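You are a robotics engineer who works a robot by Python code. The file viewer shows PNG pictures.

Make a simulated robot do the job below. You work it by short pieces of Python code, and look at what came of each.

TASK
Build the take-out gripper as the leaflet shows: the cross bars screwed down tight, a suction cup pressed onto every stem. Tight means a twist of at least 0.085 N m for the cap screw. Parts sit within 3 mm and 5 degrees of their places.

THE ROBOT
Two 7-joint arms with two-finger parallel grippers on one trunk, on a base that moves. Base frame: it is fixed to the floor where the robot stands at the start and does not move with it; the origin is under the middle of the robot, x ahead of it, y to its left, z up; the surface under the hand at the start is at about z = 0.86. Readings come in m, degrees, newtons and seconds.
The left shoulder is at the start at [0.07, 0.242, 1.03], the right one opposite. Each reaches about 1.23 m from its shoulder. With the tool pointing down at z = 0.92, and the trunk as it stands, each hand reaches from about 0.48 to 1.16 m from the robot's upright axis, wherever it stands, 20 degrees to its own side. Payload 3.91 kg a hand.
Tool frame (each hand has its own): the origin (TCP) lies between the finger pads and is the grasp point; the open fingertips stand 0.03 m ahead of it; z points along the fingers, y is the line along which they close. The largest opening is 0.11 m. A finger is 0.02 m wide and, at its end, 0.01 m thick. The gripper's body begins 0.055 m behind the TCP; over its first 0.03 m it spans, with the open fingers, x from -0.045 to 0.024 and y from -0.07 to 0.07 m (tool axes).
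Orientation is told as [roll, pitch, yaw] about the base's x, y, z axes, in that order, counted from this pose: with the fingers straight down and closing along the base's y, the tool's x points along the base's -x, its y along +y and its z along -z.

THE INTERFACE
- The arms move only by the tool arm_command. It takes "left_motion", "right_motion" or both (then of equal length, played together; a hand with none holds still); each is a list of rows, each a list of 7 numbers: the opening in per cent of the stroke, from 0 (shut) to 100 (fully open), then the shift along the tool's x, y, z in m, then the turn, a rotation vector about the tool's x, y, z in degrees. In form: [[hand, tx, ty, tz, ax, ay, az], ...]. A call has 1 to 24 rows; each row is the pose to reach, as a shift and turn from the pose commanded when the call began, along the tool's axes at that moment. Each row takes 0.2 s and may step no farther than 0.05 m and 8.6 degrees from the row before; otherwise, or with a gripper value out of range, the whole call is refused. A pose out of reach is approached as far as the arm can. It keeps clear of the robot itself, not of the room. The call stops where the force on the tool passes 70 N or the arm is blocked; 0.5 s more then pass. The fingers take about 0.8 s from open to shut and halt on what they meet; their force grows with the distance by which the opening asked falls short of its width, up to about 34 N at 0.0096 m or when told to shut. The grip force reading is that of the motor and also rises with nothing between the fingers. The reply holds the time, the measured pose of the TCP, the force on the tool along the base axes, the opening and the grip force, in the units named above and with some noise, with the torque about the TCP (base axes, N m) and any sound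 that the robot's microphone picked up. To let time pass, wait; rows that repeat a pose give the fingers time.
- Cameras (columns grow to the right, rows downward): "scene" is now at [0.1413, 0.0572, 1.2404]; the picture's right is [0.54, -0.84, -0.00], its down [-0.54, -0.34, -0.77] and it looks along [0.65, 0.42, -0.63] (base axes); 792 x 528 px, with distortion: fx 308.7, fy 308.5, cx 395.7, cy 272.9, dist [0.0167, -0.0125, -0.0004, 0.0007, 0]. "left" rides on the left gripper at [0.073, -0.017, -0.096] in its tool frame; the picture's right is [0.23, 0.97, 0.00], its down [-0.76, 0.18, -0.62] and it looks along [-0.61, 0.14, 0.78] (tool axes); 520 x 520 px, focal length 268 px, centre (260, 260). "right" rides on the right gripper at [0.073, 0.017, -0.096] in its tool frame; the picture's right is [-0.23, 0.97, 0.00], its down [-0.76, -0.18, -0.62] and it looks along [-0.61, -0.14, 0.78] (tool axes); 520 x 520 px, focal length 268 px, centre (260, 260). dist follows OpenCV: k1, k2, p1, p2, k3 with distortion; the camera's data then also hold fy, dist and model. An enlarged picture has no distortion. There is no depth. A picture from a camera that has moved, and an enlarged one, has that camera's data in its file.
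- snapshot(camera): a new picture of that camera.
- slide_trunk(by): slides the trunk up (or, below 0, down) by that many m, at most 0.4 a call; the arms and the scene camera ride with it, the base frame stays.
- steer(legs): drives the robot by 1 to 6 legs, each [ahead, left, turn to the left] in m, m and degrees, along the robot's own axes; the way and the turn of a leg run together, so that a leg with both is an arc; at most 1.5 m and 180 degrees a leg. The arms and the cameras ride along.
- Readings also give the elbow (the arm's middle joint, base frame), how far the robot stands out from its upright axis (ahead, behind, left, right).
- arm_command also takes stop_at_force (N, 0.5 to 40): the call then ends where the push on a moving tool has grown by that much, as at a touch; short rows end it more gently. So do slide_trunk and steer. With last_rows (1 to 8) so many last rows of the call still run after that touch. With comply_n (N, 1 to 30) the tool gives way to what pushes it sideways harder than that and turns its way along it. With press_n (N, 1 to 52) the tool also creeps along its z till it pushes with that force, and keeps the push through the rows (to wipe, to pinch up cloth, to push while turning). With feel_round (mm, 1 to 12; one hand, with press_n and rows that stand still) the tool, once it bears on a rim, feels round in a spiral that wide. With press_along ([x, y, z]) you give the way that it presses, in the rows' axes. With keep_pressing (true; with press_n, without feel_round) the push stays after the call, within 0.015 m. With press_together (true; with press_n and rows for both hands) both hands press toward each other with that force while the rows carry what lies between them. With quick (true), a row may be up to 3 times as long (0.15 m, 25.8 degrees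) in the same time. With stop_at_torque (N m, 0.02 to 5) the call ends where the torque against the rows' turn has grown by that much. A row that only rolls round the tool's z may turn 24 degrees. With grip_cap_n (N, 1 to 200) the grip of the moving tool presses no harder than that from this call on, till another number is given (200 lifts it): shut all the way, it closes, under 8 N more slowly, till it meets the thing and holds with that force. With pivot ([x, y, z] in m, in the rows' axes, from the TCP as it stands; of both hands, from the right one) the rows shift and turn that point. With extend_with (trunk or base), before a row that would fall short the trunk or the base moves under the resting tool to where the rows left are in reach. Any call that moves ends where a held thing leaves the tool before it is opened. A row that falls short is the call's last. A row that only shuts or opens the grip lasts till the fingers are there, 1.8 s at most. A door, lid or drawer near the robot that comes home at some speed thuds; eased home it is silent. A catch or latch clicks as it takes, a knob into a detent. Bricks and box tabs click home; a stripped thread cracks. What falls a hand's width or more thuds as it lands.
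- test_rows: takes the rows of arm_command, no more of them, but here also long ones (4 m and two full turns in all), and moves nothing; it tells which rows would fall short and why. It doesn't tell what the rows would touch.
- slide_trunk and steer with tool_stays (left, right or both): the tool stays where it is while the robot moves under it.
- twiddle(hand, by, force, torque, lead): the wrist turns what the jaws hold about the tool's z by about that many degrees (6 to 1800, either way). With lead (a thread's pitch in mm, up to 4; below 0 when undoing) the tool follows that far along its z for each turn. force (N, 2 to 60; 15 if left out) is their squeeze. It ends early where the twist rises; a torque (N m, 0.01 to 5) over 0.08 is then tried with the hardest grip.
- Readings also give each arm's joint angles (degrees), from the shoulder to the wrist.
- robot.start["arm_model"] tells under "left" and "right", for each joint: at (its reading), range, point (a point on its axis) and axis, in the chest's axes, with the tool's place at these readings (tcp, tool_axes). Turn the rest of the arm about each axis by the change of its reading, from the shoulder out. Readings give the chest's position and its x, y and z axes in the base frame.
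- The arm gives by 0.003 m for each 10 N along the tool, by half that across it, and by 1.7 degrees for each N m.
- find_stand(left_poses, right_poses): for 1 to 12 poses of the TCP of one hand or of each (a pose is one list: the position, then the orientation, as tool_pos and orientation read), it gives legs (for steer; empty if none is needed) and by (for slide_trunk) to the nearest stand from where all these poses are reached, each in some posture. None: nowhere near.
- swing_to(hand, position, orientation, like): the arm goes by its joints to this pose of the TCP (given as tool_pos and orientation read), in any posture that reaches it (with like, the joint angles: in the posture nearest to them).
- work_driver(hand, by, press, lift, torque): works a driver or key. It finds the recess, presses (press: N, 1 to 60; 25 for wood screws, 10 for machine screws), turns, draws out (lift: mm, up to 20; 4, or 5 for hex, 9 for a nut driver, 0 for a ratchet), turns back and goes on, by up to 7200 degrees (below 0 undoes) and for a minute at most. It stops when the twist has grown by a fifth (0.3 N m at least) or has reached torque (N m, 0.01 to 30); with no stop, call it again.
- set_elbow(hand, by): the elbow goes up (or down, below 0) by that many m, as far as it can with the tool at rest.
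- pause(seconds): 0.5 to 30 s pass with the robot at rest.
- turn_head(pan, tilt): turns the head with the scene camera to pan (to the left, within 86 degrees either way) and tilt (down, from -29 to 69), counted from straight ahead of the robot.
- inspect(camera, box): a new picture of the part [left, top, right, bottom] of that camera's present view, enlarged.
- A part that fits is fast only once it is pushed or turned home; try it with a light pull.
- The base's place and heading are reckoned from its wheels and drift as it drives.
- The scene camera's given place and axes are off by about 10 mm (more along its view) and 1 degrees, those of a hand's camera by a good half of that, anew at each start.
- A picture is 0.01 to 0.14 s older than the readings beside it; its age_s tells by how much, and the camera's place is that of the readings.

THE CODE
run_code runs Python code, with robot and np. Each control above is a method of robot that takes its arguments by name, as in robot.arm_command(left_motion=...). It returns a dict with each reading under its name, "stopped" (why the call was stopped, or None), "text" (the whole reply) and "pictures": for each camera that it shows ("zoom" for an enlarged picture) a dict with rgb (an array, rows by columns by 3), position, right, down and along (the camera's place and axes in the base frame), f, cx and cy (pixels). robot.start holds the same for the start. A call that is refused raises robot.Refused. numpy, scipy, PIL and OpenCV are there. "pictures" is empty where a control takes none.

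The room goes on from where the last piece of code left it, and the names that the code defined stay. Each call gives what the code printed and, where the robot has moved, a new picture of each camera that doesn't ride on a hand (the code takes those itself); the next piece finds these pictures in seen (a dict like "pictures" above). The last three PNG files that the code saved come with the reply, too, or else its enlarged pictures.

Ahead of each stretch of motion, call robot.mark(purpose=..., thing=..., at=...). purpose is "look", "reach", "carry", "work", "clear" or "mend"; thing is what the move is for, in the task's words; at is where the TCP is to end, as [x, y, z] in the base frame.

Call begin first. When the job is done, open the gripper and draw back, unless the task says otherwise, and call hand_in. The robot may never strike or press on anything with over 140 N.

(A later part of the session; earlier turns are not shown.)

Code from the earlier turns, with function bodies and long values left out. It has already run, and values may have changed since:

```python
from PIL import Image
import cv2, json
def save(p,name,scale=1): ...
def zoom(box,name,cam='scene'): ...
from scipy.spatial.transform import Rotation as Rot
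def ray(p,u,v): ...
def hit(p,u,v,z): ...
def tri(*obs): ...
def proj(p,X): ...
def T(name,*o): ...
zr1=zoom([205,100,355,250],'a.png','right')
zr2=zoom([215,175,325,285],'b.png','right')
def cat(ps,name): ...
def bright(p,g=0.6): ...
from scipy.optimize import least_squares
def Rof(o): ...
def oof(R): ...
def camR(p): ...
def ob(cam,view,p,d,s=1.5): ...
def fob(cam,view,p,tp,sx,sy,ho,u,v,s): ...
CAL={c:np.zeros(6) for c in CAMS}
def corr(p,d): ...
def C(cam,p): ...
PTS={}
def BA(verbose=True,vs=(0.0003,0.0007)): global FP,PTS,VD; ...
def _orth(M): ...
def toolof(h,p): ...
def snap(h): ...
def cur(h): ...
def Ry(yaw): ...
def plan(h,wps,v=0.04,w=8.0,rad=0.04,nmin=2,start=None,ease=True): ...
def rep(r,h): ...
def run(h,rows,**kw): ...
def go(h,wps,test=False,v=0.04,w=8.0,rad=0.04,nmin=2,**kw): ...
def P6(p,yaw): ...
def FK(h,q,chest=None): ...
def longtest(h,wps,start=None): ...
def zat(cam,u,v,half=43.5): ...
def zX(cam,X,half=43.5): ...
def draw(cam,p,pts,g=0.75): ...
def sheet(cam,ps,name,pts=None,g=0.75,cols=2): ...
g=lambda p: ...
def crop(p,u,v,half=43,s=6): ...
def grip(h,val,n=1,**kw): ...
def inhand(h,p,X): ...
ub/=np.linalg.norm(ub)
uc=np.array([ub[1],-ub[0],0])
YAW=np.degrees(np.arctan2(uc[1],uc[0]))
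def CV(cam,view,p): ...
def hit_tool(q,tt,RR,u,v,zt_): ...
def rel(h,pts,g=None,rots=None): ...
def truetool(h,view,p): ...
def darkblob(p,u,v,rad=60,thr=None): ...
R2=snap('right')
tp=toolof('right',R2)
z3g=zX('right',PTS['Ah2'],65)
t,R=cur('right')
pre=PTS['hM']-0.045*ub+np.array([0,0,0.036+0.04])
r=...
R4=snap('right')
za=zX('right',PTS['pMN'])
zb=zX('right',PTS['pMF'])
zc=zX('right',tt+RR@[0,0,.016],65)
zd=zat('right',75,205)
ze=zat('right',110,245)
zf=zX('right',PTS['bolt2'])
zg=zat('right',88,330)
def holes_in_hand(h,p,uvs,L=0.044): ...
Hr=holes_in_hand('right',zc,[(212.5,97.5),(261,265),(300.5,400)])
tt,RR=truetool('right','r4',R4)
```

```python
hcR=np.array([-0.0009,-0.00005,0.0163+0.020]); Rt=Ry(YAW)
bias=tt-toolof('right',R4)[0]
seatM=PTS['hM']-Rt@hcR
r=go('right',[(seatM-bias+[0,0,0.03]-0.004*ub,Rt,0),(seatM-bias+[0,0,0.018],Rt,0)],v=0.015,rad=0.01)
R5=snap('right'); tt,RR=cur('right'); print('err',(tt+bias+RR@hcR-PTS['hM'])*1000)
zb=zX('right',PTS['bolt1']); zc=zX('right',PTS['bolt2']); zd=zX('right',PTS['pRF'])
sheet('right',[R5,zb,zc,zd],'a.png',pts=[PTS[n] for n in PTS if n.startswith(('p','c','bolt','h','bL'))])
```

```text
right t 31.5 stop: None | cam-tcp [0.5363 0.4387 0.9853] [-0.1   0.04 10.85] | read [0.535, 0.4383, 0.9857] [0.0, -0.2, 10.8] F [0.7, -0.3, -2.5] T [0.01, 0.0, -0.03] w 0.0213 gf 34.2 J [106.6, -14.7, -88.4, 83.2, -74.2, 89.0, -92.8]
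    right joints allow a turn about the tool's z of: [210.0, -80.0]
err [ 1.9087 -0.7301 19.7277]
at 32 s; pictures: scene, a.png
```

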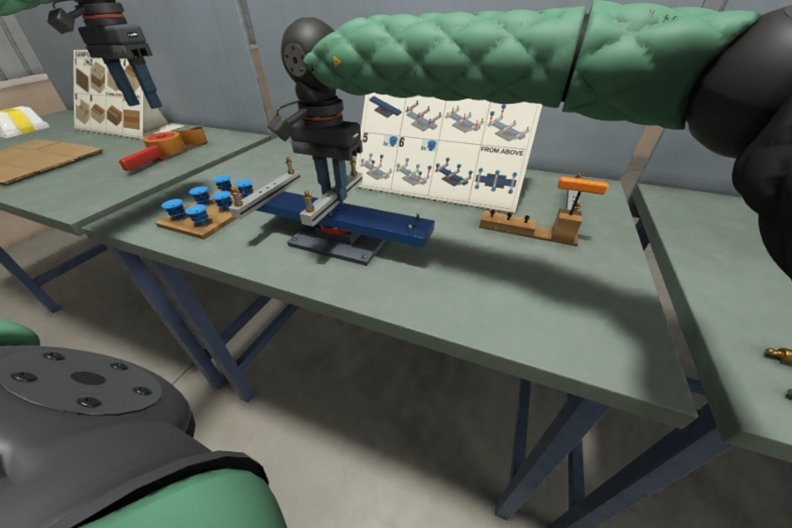

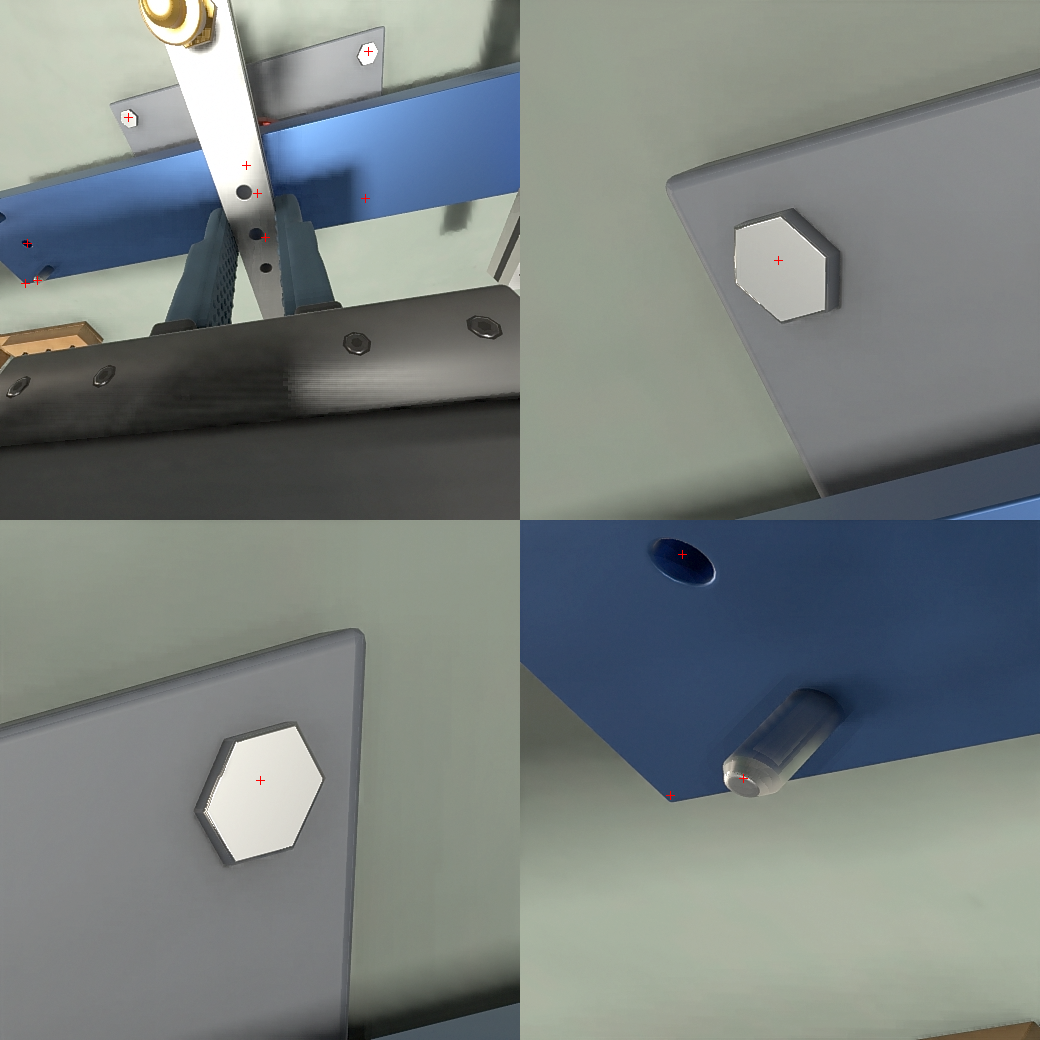

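```python
def locate(h,view,obs,vs=(0.001,0.001),add=True):
    """obs: list of (pic,{name:(u,v)}) -> true tool pose"""
    def res(d):
        r=[(proj(corr(p,CAL[h]+d),PTS[n])-uv)/1.5 for p,dd in obs for n,uv in dd.items()]
        return np.concatenate(r+[d/np.array([vs[0]]*3+[vs[1]]*3)])
    s=least_squares(res,np.zeros(6),x_scale=0.001); VD[view]=s.x
    if add:
        for p,dd in obs: ob(h,view,p,dd,1.3)
    t,R=truetool(h,view,obs[0][0]); print('locate',view,'res',(res(s.x)[:-6]*1.5).round(1),'true-cam',((t-toolof(h,obs[0][0])[0])*1000).round(2),t,oof(R).round(2))
    return t,R
tt,RR=locate('right','r5',[(zb,dict(bolt1=(260.5,269.5))),(zc,dict(bolt2=(263,273.5))),(zd,dict(hR=(162,41.5),pRF=(223,264),cRF=(150,281)))])
e=tt+RR@hcR-PTS['hM']; print('err',e*1000)
rv=Rot.from_matrix(RR.T@Rt).as_rotvec(degrees=True)*0.7
zs_=[-0.002,-0.004,-0.007,-0.010,-0.013,-0.016,-0.019,-e[2]-0.0012]
r=run('right',rel('right',[(-e[0]*0.8,-e[1]*0.8,z_) for z_ in zs_],rots=[rv]*len(zs_)),stop_at_force=8)
t2,R2_=cur('right'); print('err',(t2+(tt-toolof('right',R5)[0])+R2_@hcR-PTS['hM'])*1000)
zs=zoom([290,175,380,235],'b.png'); R6=snap('right'); za=zX('right',t2+R2_@[0,0,.016],65); save(za,'a.png')
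```

```text
locate r5 res [-0.4 -1.1 -0.9 -0.8  0.7  0.   0.6  1.3  0.1  0.6] true-cam [-0.88 -0.06 -0.6 ] [0.5354 0.4386 0.9847] [-0.13  0.08 10.94]
err [ 2.0002 -0.0365 19.0253]
right t 33.4 stop: None | cam-tcp [0.5338 0.4391 0.9651] [ 0.04 -0.14 10.33] | read [0.5338, 0.4376, 0.9667] [0.1, -0.1, 10.3] F [1.6, -0.1, 2.5] T [0.01, -0.17, 0.02] w 0.0213 gf 34.0 J [105.6, -14.7, -89.4, 84.0, -75.2, 87.7, -91.7]
    right joints allow a turn about the tool's z of: [220.0, -80.0]
err [-0.3566  0.4987 -1.1808]
b.png 8.74 times; it has an f, cx and cy of its own (524, 792, 3)
at 33 s; pictures: scene, b.png, a.png
```

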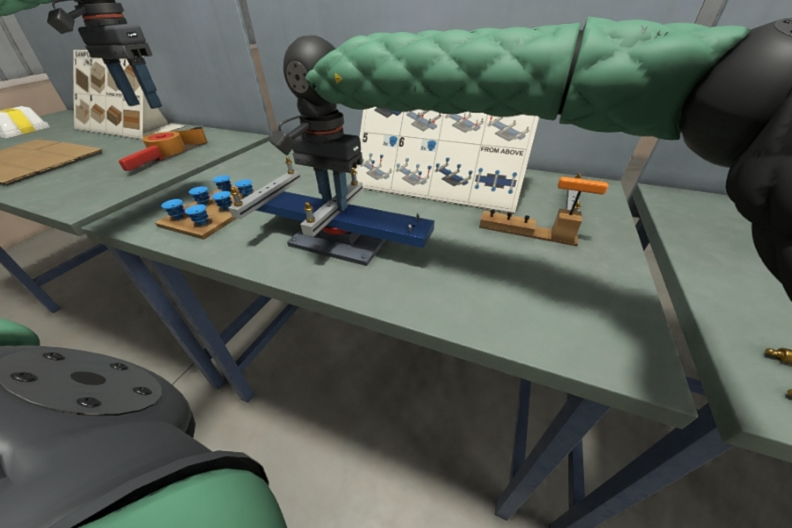

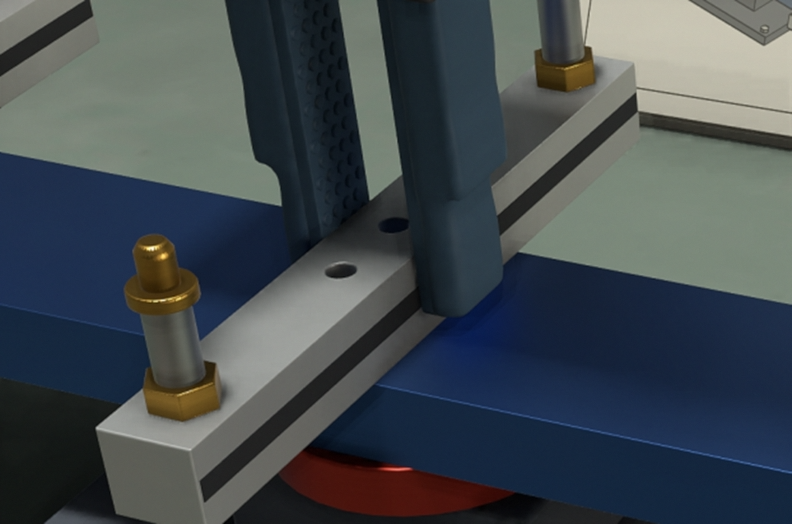

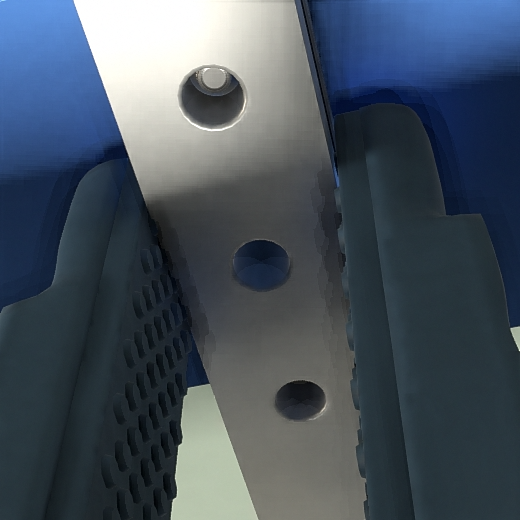

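```python
c2=corr(zr2,CAL['right']+VD['r0']); zt=PTS['Ah2'][2]; Ch=[hit(c2,*uv,zt) for uv in [(217.5,259.5),(236,300.5),(253.5,339.5)]]; print(Ch)
t,R=cur('right')
robot.mark(purpose='clear',thing='cross bar',at=[float(x) for x in t+[0,0,.1]])
r=grip('right',32)
robot.mark(purpose='reach',thing='cross bar behind the key stand',at=[float(Ch[1][0]),float(Ch[1][1]),.896])
r=go('right',[(t+[0,0,0.125],R,36),((0.80,0.10,1.09),Ry(9),42),((Ch[1][0],Ch[1][1],1.07),Ry(8.2),42),((Ch[1][0],Ch[1][1],.98),Ry(8.2),42)],v=0.042,rad=0.06)
R7=snap('right'); za=zX('right',Ch[1]); uC=(Ch[2]-Ch[0])/np.linalg.norm(Ch[2]-Ch[0]); zb=zX('right',Ch[1]-uC*.08+[0,0,.0348]); zc=zX('right',Ch[1]+uC*.08+[0,0,.0348])
sheet('right',[R7,za,zb,zc],'a.png',pts=Ch+[PTS['leafI']])
```

```text
[array([0.9038, 0.0559, 0.8792]), array([0.9256, 0.0591, 0.8792]), array([0.9473, 0.0621, 0.8792])]
right t 34.9 stop: None | cam-tcp [0.5327 0.4399 0.9657] [-0.07 -0.04 10.3 ] | read [0.5315, 0.4394, 0.9668] [-0.1, -0.2, 10.4] F [0.5, -1.0, -0.1] T [0.01, 0.03, 0.0] w 0.0354 gf 0.0 J [105.7, -14.8, -89.5, 84.0, -75.2, 87.9, -91.7]
    right joints allow a turn about the tool's z of: [220.0, -80.0]
right t 39.2 stop: None | cam-tcp [0.9285 0.0602 0.9786] [0.06 0.08 8.43] | read [0.9277, 0.0597, 0.9789] [0.1, 0.0, 8.4] F [0.2, 0.9, 0.1] T [-0.03, 0.02, -0.02] w 0.0451 gf 0.0 J [100.0, 13.0, -90.4, 66.7, -81.8, 94.9, -134.4]
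    right joints allow a turn about the tool's z of: [310.0, -30.0]
at 39 s; pictures: scene, a.png
```

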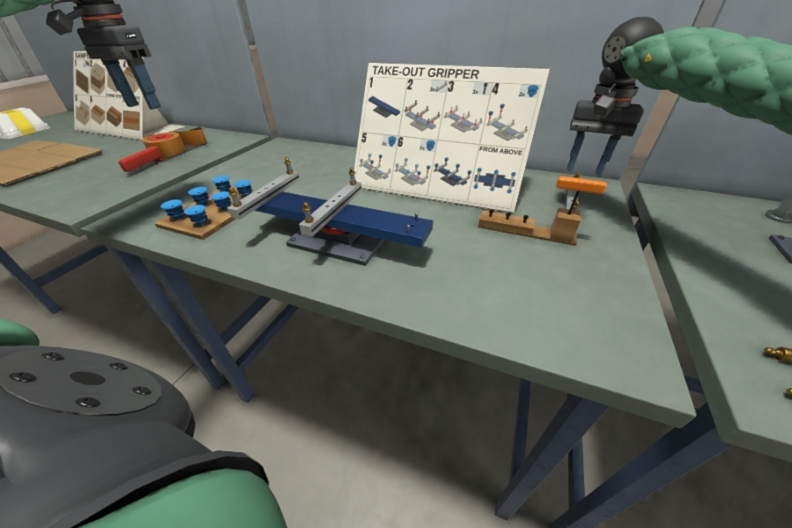

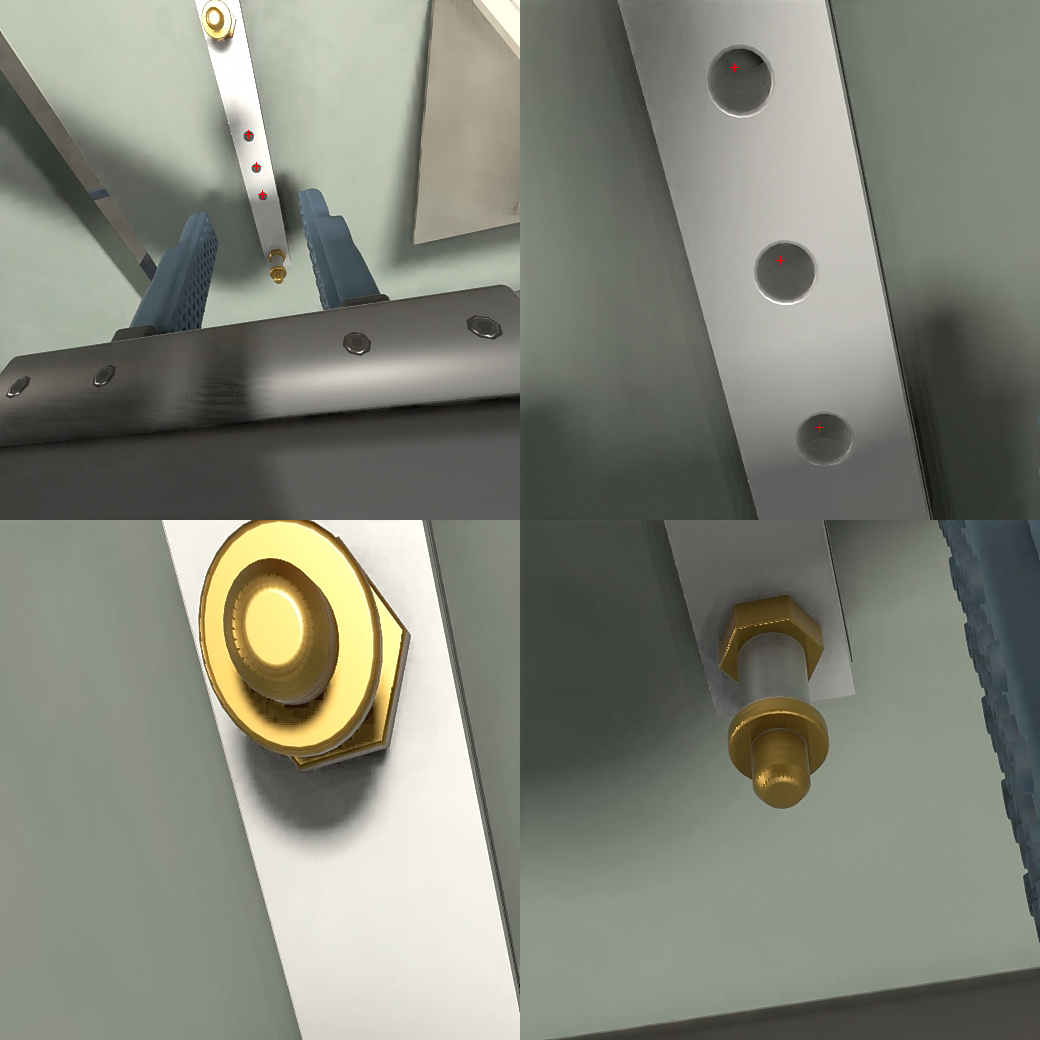

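```python
q=C('right',za); Ch=[hit(q,*uv,zt) for uv in [(220.5,80.5),(265.5,272),(305,439)]]
S1=hit(C('right',zb),274,106,zt+.0348); S2=hit(C('right',zc),262,274,zt+.0348)
yawC=np.degrees(np.arctan2(*(S2-S1)[[1,0]])); print(Ch,S1,S2,yawC,np.degrees(np.arctan2(*(Ch[2]-Ch[0])[[1,0]])))
r=go('right',[((Ch[1][0],Ch[1][1],.896),Ry(yawC),34)],v=0.025)
R8=snap('right'); za=zX('right',Ch[1],65)
sheet('right',[R8,za],'a.png',pts=Ch)
```

```text
[array([0.9053, 0.0565, 0.8792]), array([0.9271, 0.0596, 0.8792]), array([0.949 , 0.0627, 0.8792])] [0.8476 0.0485 0.914 ] [1.007  0.0708 0.914 ] 7.939594742867331 8.07163851706917
right t 40.7 stop: None | cam-tcp [0.9289 0.0574 0.8938] [-0.04  0.3   7.96] | read [0.9264, 0.0578, 0.8941] [-0.1, 0.2, 8.0] F [0.2, -0.6, 0.1] T [0.01, -0.02, -0.02] w 0.0384 gf 0.1 J [95.5, 13.6, -92.3, 68.6, -84.8, 90.7, -133.1]
    right joints allow a turn about the tool's z of: [310.0, -30.0]
at 41 s; pictures: scene, a.png
```

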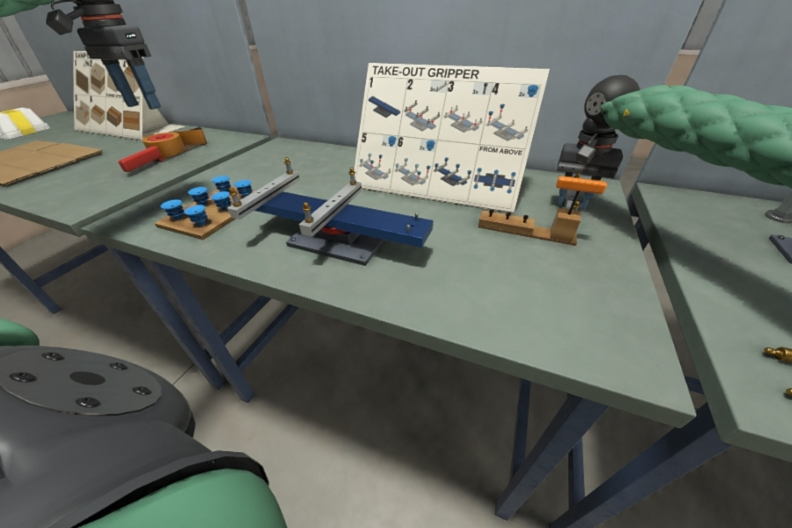

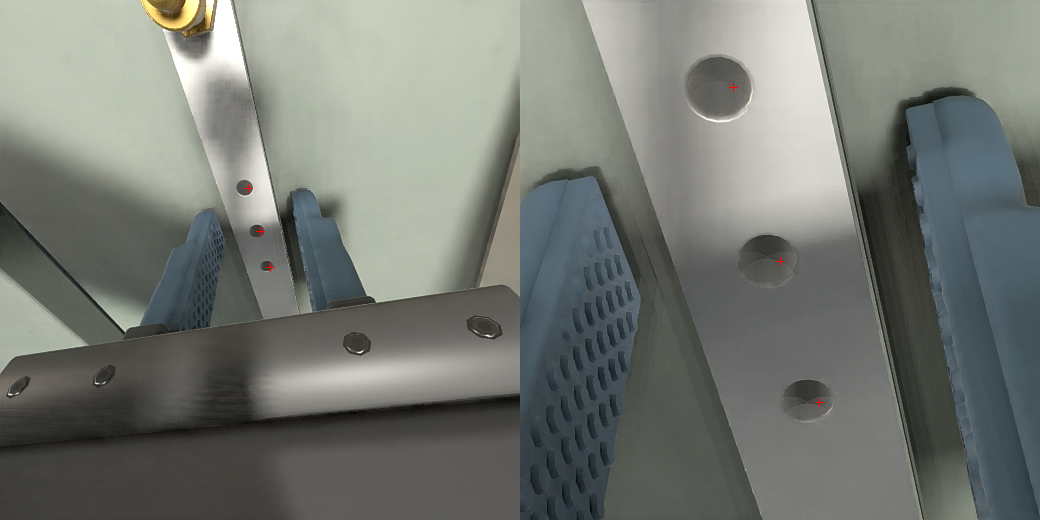

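```python
r=grip('right',0)
R9=snap('right'); z9=zX('right',Ch[1],65)
t,R=cur('right')
pre=PTS['hR']-0.042*ub+np.array([0,0,0.034+0.036])
robot.mark(purpose='carry',thing='cross bar',at=[float(x) for x in PTS['hR']+[0,0,.035]])
if 0.018<r['right_width']<0.024:
    r=go('right',[(t+[0,0,0.195],R,0),((0.66,0.16,1.085),Ry(YAW),0),(pre,Ry(YAW),0)],v=0.04,rad=[0.05,0.08])
R10=snap('right'); za=zX('right',PTS['pRN']); zb=zX('right',PTS['pRF']); tt,RR=toolof('right',R10); zc=zX('right',tt+RR@[0,0,.015],65); zd=zX('right',PTS['bolt1'])
sheet('right',[zd,za,zb,zc],'a.png',pts=[PTS[n] for n in PTS if n.startswith(('p','c','bolt','h','bL'))])
sheet('right',[z9,R10],'b.png',pts=[])
```

```text
right t 41.2 stop: None | cam-tcp [0.9278 0.0563 0.8948] [ 0.05 -0.1   8.04] | read [0.9266, 0.0566, 0.8945] [0.1, -0.2, 8.0] F [-0.5, -0.2, 0.0] T [-0.01, -0.1, -0.03] w 0.0214 gf 34.1 J [95.5, 13.9, -92.3, 69.0, -85.0, 90.4, -132.9]
    right joints allow a turn about the tool's z of: [310.0, -30.0]
right t 45.0 stop: None | cam-tcp [0.5716 0.2427 0.9995] [-0.1   0.16 10.15] | read [0.5703, 0.243, 1.0002] [0.0, 0.2, 10.2] F [0.4, -0.2, -1.5] T [-0.02, 0.04, 0.02] w 0.0213 gf 33.8 J [105.4, 6.2, -86.9, 102.9, -74.3, 90.9, -92.8]
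    right joints allow a turn about the tool's z of: [300.0, -80.0]
at 45 s; pictures: scene, a.png, b.png
```

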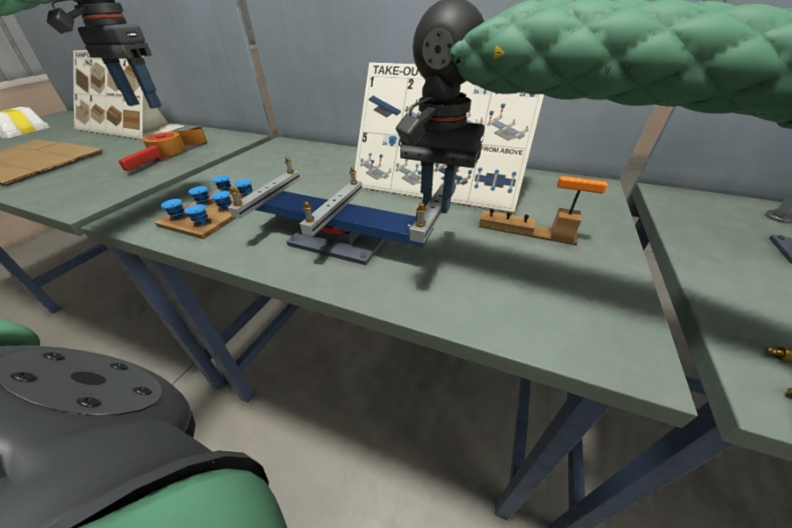

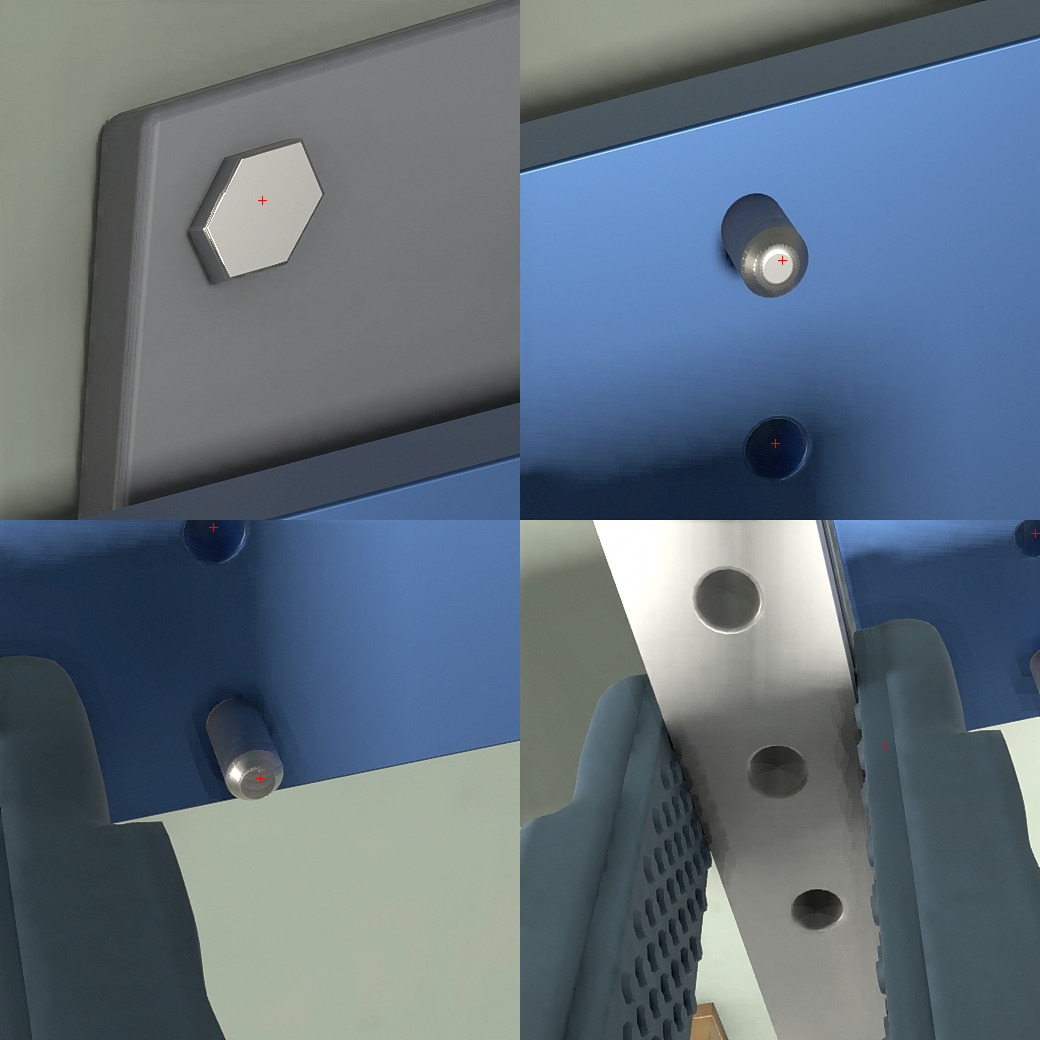

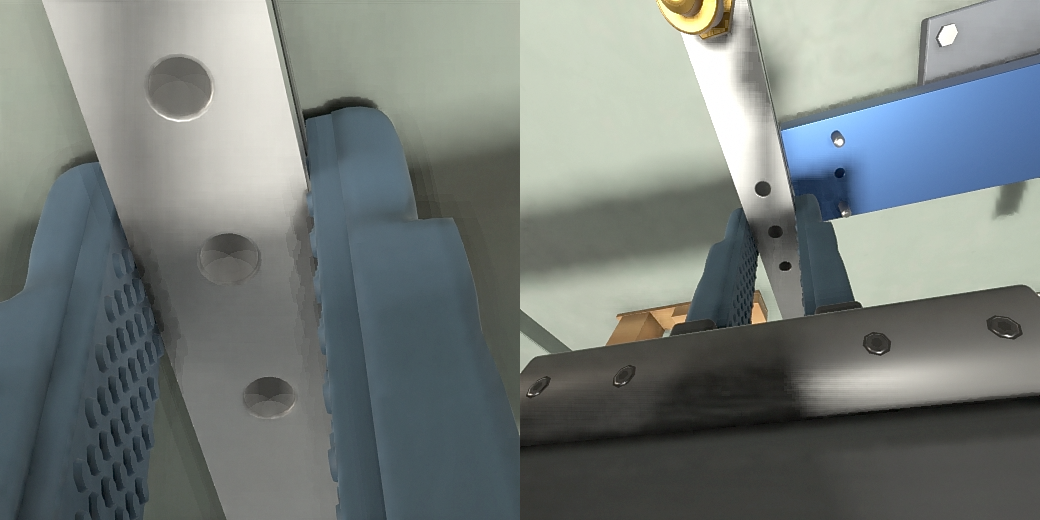

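```python
tt,RR=locate('right','r10',[(zd,dict(bolt1=(264.5,210.5))),(za,dict(pRN=(257.5,268),hR=(256.5,447.5))),(zb,dict(pRF=(256.5,261)))])
Hr=holes_in_hand('right',zc,[(208,79.5),(257.5,251.5),(297.5,389.5)]); print(Hr*1000)
print('pins in tool',[1000*RR.T@(PTS[n]-tt) for n in('pRN','hR','pRF')])
hcR=Hr.mean(axis=0)+[0,0,.02]; bias=tt-toolof('right',R10)[0]
seatR=PTS['hR']-Rt@hcR
r=go('right',[(seatR-bias+[0,0,0.028]-0.004*ub,Rt,0),(seatR-bias+[0,0,0.018],Rt,0)],v=0.015,rad=0.01)
R11=snap('right'); tt,RR=cur('right'); print('err',(tt+bias+RR@hcR-PTS['hR'])*1000)
zb=zX('right',PTS['bolt1']); zc=zX('right',PTS['cRN']); zd=zX('right',PTS['hM']+.08*uc+[0,0,.0548])
sheet('right',[R11,zb,zc,zd],'a.png',pts=[PTS[n] for n in PTS if n.startswith(('p','c','bolt','h','bL'))]+[PTS['hM']+.08*uc+[0,0,.0548]])
```

```text
locate r10 res [-3.4 -2.   3.4 -0.6 -2.2  1.1  1.6  1.6] true-cam [-0.57  0.13  0.19] [0.5711 0.2429 0.9997] [-0.18  0.17 10.21]
[[ 23.1984   0.0248  15.2855]
 [  1.102    0.0306  15.2855]
 [-20.8015   0.0727  15.2855]]
pins in tool [array([21.7892, 39.7462, 56.2496]), array([-0.2886, 39.587 , 70.4621]), array([-22.2118,  39.9053,  56.2984])]
right t 46.5 stop: None | cam-tcp [0.5655 0.2832 0.9828] [ 0.43  0.2  11.17] | read [0.5643, 0.2821, 0.9837] [0.3, 0.0, 11.2] F [-0.3, 0.5, -1.4] T [-0.02, -0.02, 0.02] w 0.0213 gf 33.6 J [104.7, 2.1, -87.8, 100.1, -75.5, 89.4, -92.8]
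    right joints allow a turn about the tool's z of: [290.0, -80.0]
err [-0.518   1.7913 18.5944]
at 46 s; pictures: scene, a.png
```

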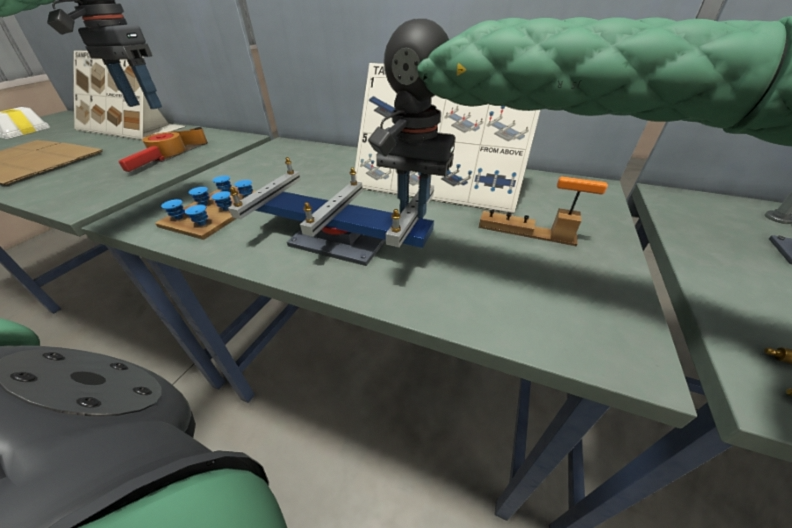

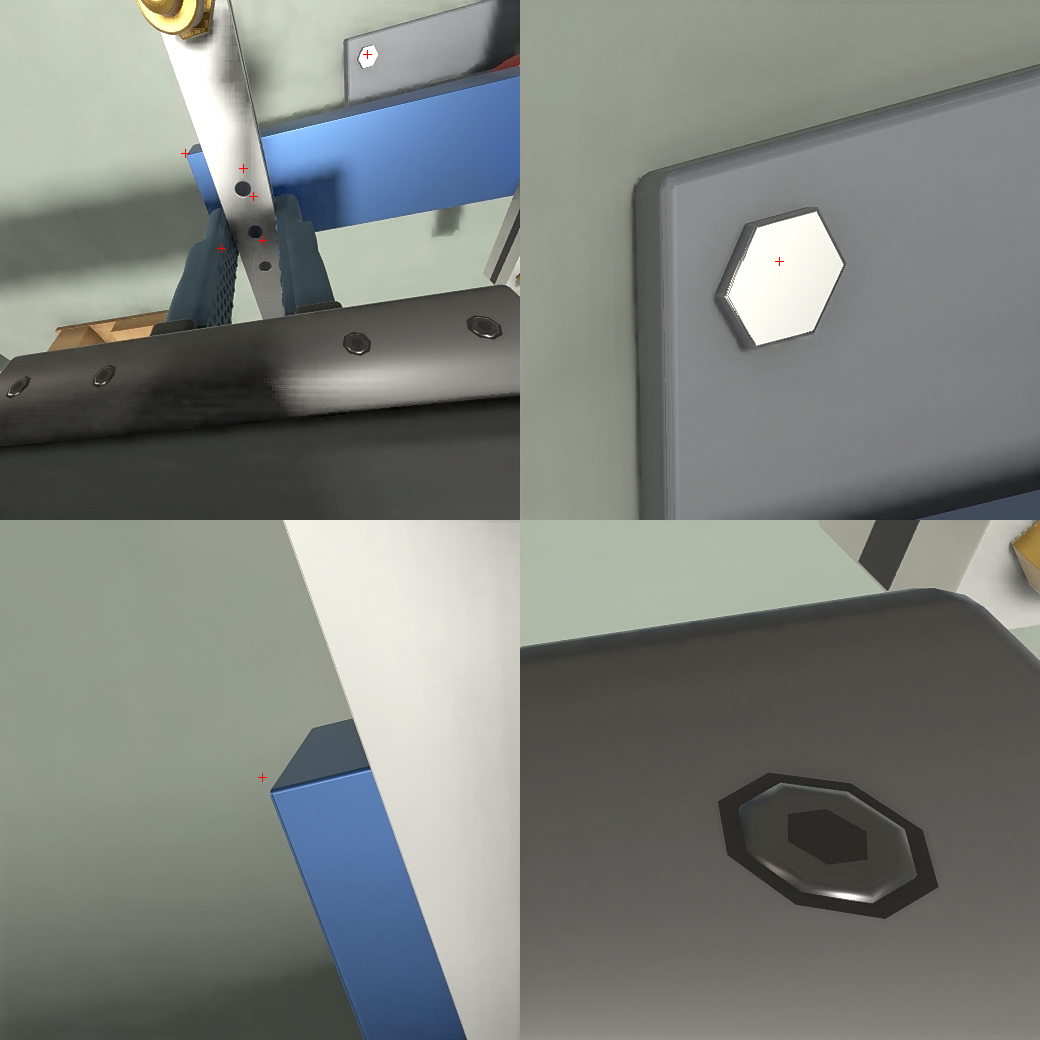

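```python
tt,RR=locate('right','r11',[(zb,dict(bolt1=(264.5,279))),(zc,dict(cRN=(270,272)))])
e=tt+RR@hcR-PTS['hR']; print('err',e*1000)
rv=Rot.from_matrix(RR.T@Rt).as_rotvec(degrees=True)*0.5
zs_=[-0.0015,-0.004,-0.007,-0.010,-0.013,-0.016,-e[2]-0.001]
r=run('right',rel('right',[(-e[0]*0.8,-e[1]*0.8,z_) for z_ in zs_],rots=[rv]*len(zs_)),stop_at_force=8)
t2,R2_=cur('right'); print('err',(t2+(tt-toolof('right',R11)[0])+R2_@hcR-PTS['hR'])*1000)
zs=zoom([370,190,460,250],'b.png'); R12=snap('right'); za=zX('right',t2+R2_@[0,0,.016],65); save(za,'a.png')
```

```text
locate r11 res [-0.7 -1.2  0.5  0.8] true-cam [-1.27 -0.56 -0.37] [0.5643 0.2827 0.9824] [ 0.42  0.23 11.21]
err [-1.2273  1.0896 18.0297]
right t 48.2 stop: None | cam-tcp [0.5661 0.2825 0.9648] [-0.04  0.06 10.87] | read [0.5667, 0.2822, 0.9649] [-0.1, -0.1, 10.8] F [-0.1, 2.3, 0.3] T [0.08, -0.02, -0.02] w 0.0213 gf 34.0 J [103.7, 2.1, -88.9, 100.6, -76.8, 88.7, -92.2]
    right joints allow a turn about the tool's z of: [290.0, -80.0]
err [-0.4876  0.1148  0.0476]
b.png 8.74 times; it has an f, cx and cy of its own (524, 792, 3)
at 48 s; pictures: scene, b.png, a.png
```

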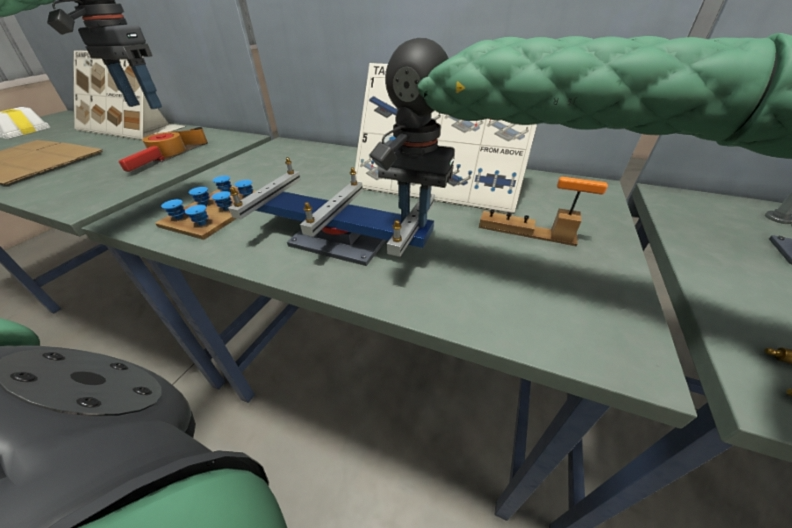

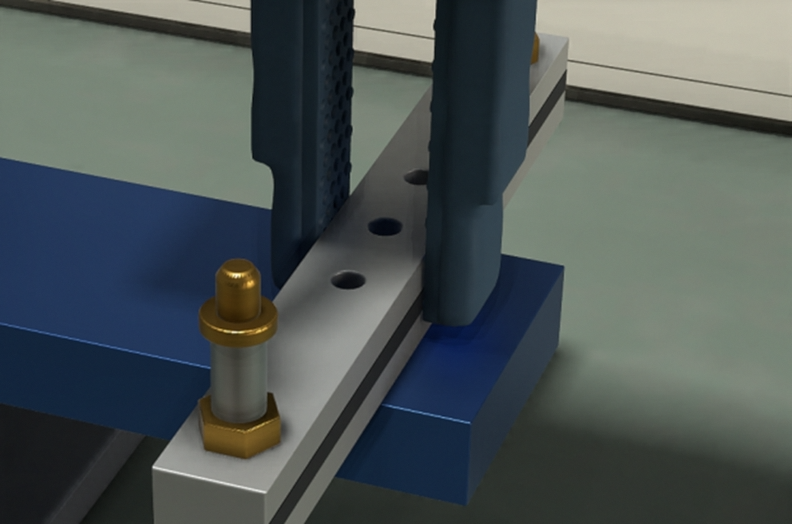

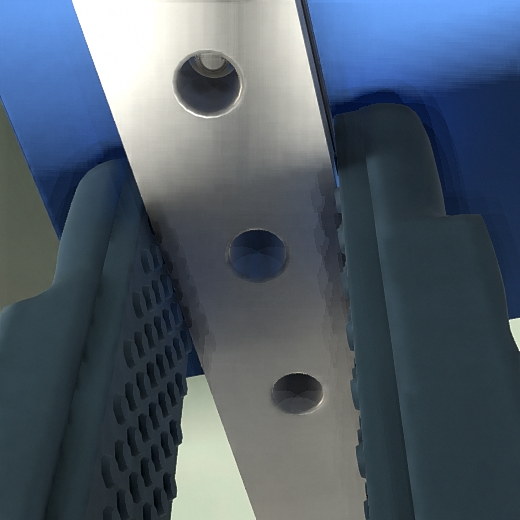

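```python
zk=zoom([545,165,620,250],'a.png'); zsc=zoom([475,200,545,245],'b.png')
zhand=zoom([350,90,480,240],'c.png')
print(PTS['keyhole'],PTS['s1'],PTS['s2'],PTS['s3'],PTS['kNR'])
```

```text
a.png 6.19 times; it has an f, cx and cy of its own (524, 792, 3)
b.png 11.38 times; it has an f, cx and cy of its own (524, 792, 3)
c.png 3.51 times; it has an f, cx and cy of its own (524, 792, 3)
[0.7797 0.0528 0.9161] [0.7531 0.1954 0.8959] [0.7596 0.1608 0.896 ] [0.766  0.1266 0.8961] [0.7506 0.1038 0.8809]
at 48 s; pictures: a.png, b.png, c.png
```

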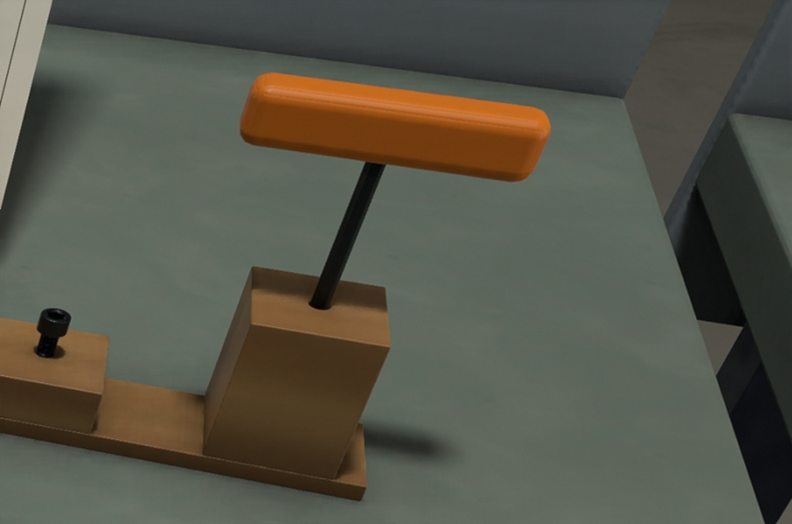

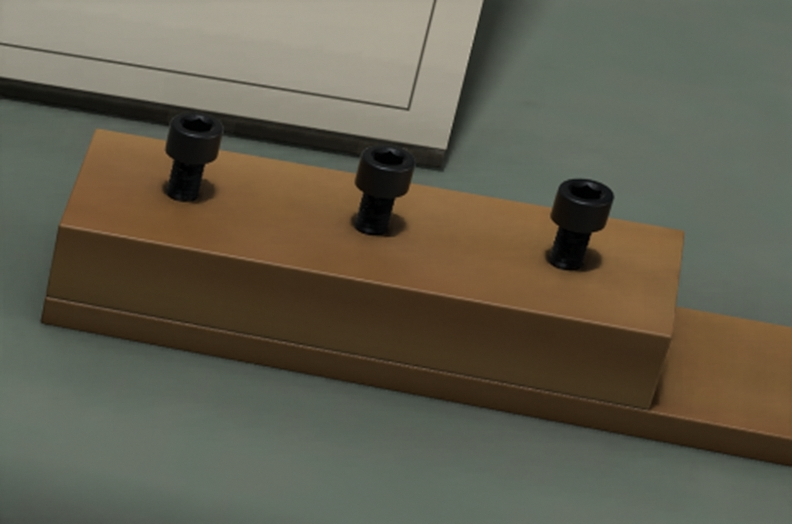

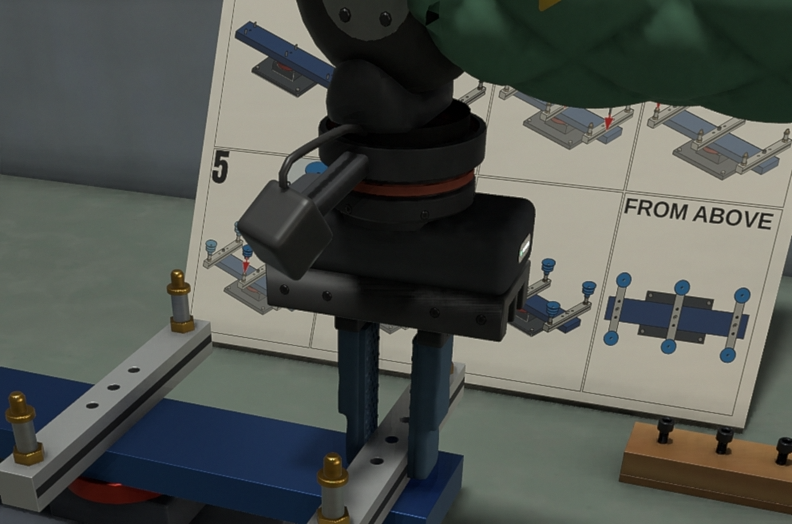

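```python
def boxpts(c,R,lo,hi):
    P=[np.array(c)+R@np.array([x,y,z_]) for x in(lo[0],hi[0]) for y in(lo[1],hi[1]) for z_ in(lo[2],hi[2])]
    E=[(i,j) for i in range(8) for j in range(i+1,8) if bin(i^j).count('1')==1]; return P,E
def drawbox(im,q,P,E,col=(0,255,0)):
    for i,j in E: cv2.line(im,tuple(np.round(proj(q,P[i])).astype(int)),tuple(np.round(proj(q,P[j])).astype(int)),col,1)
Rw=np.array([uc,ub,[0,0,1]]).T; K=PTS['keyhole']
hb=boxpts([K[0],K[1],0],Rw,(-.009,-.04,.966),(.009,.04,.986))
im1=draw('scene',zk,[K,PTS['s3']]); drawbox(im1,C('scene',zk),*hb)
im2=draw('right',zr1,[K]); drawbox(im2,corr(zr1,CAL['right']+VD['r0']),*hb)
Image.fromarray(np.hstack([im1[:520],im2])).save('a.png')
t,R=cur('right'); im3=draw('scene',zhand,[t,t+R@[0,0,.03]],g=0.55); drawbox(im3,C('scene',zhand),*boxpts(t,R,(-.045,-.07,-.085),(.024,.07,-.055)))
Image.fromarray(im3).save('b.png')
q=C('scene',zsc)
for n in('s1','s2','s3'): print(n,proj(q,PTS[n]),proj(q,PTS[n]-[0,0,.006]-.005*uc),proj(q,PTS[n]+.005*ub),proj(q,PTS[n]-.005*ub),proj(q,PTS[n]-[0,0,.015]))
```

```text
s1 [197.6641 126.5574] [187.4914 167.0965] [170.7771 121.9137] [224.6703 131.2216] [182.7776 196.36  ]
s2 [390.4578 159.71  ] [380.0131 200.8769] [362.7104 154.918 ] [418.3303 164.5235] [372.5113 230.1244]
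s3 [586.9601 193.0309] [576.2342 234.8386] [558.3207 188.0863] [615.7306 197.9981] [565.8042 264.0622]
at 48 s; pictures: a.png, b.png
```

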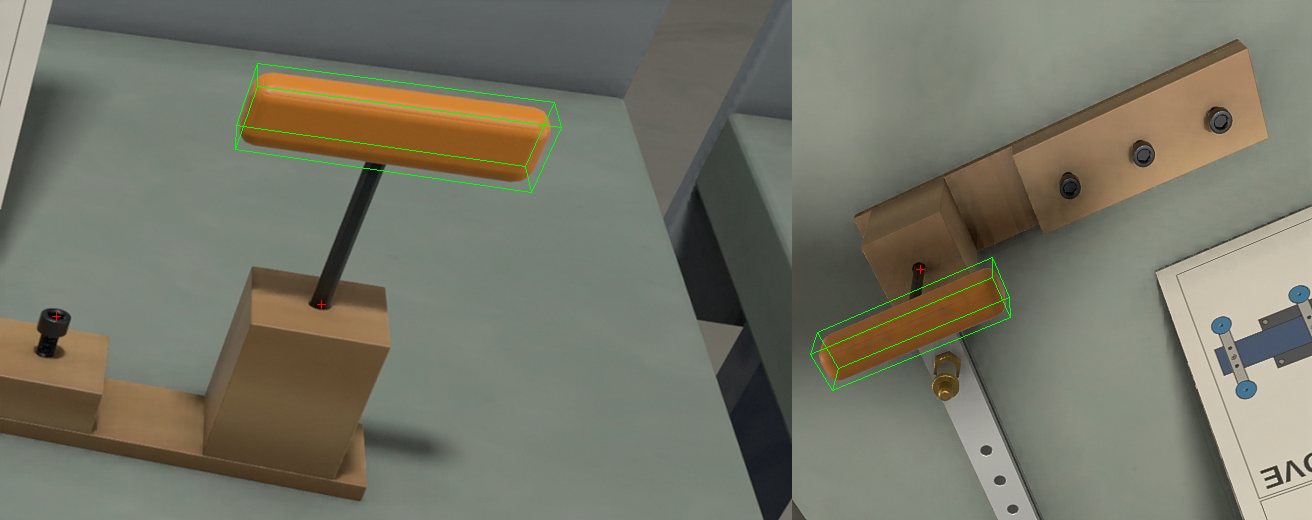

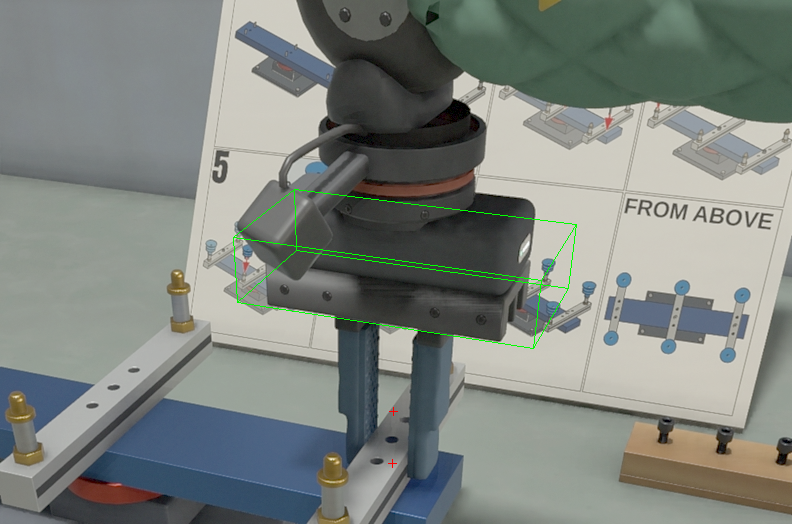

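```python
t,R=cur('right')
robot.mark(purpose='clear',thing='cross bar',at=[float(x) for x in t+[0,0,.08]])
r=grip('right',32)
s=PTS['s2']
robot.mark(purpose='reach',thing='cap screw',at=[float(s[0]),float(s[1]),.9212])
r=go('right',[(t+[0,0,0.095],R,30),((s[0],s[1],1.05),Rt,22),((s[0],s[1],.958),Rt,22)],v=0.04,rad=0.05)
R13=snap('right'); za=zX('right',PTS['s2']); zb=zX('right',PTS['s1']); zc=zX('right',PTS['s3'])
sheet('right',[R13,za,zb,zc],'a.png',pts=[PTS[n] for n in PTS if n.startswith(('s','k','leaf'))])
zs=zoom([370,190,460,250],'b.png')
```

```text
right t 48.7 stop: None | cam-tcp [0.5664 0.2807 0.9643] [-0.03  0.06 10.7 ] | read [0.5658, 0.2799, 0.9637] [-0.1, -0.1, 10.8] F [-0.7, -0.3, -0.1] T [0.0, 0.01, -0.02] w 0.0354 gf 0.0 J [103.7, 2.1, -88.9, 100.7, -76.8, 88.7, -92.2]
    right joints allow a turn about the tool's z of: [290.0, -80.0]
right t 51.8 stop: None | cam-tcp [0.7587 0.1625 0.9607] [ 0.08 -0.11 10.79] | read [0.7571, 0.163, 0.9596] [0.2, -0.2, 10.7] F [0.0, -0.3, -0.3] T [0.01, 0.03, 0.01] w 0.0245 gf 0.1 J [100.9, 12.2, -90.4, 88.6, -79.9, 91.6, -114.2]
    right joints allow a turn about the tool's z of: [320.0, -50.0]
b.png 8.74 times; it has an f, cx and cy of its own (524, 792, 3)
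at 52 s; pictures: scene, a.png, b.png
```

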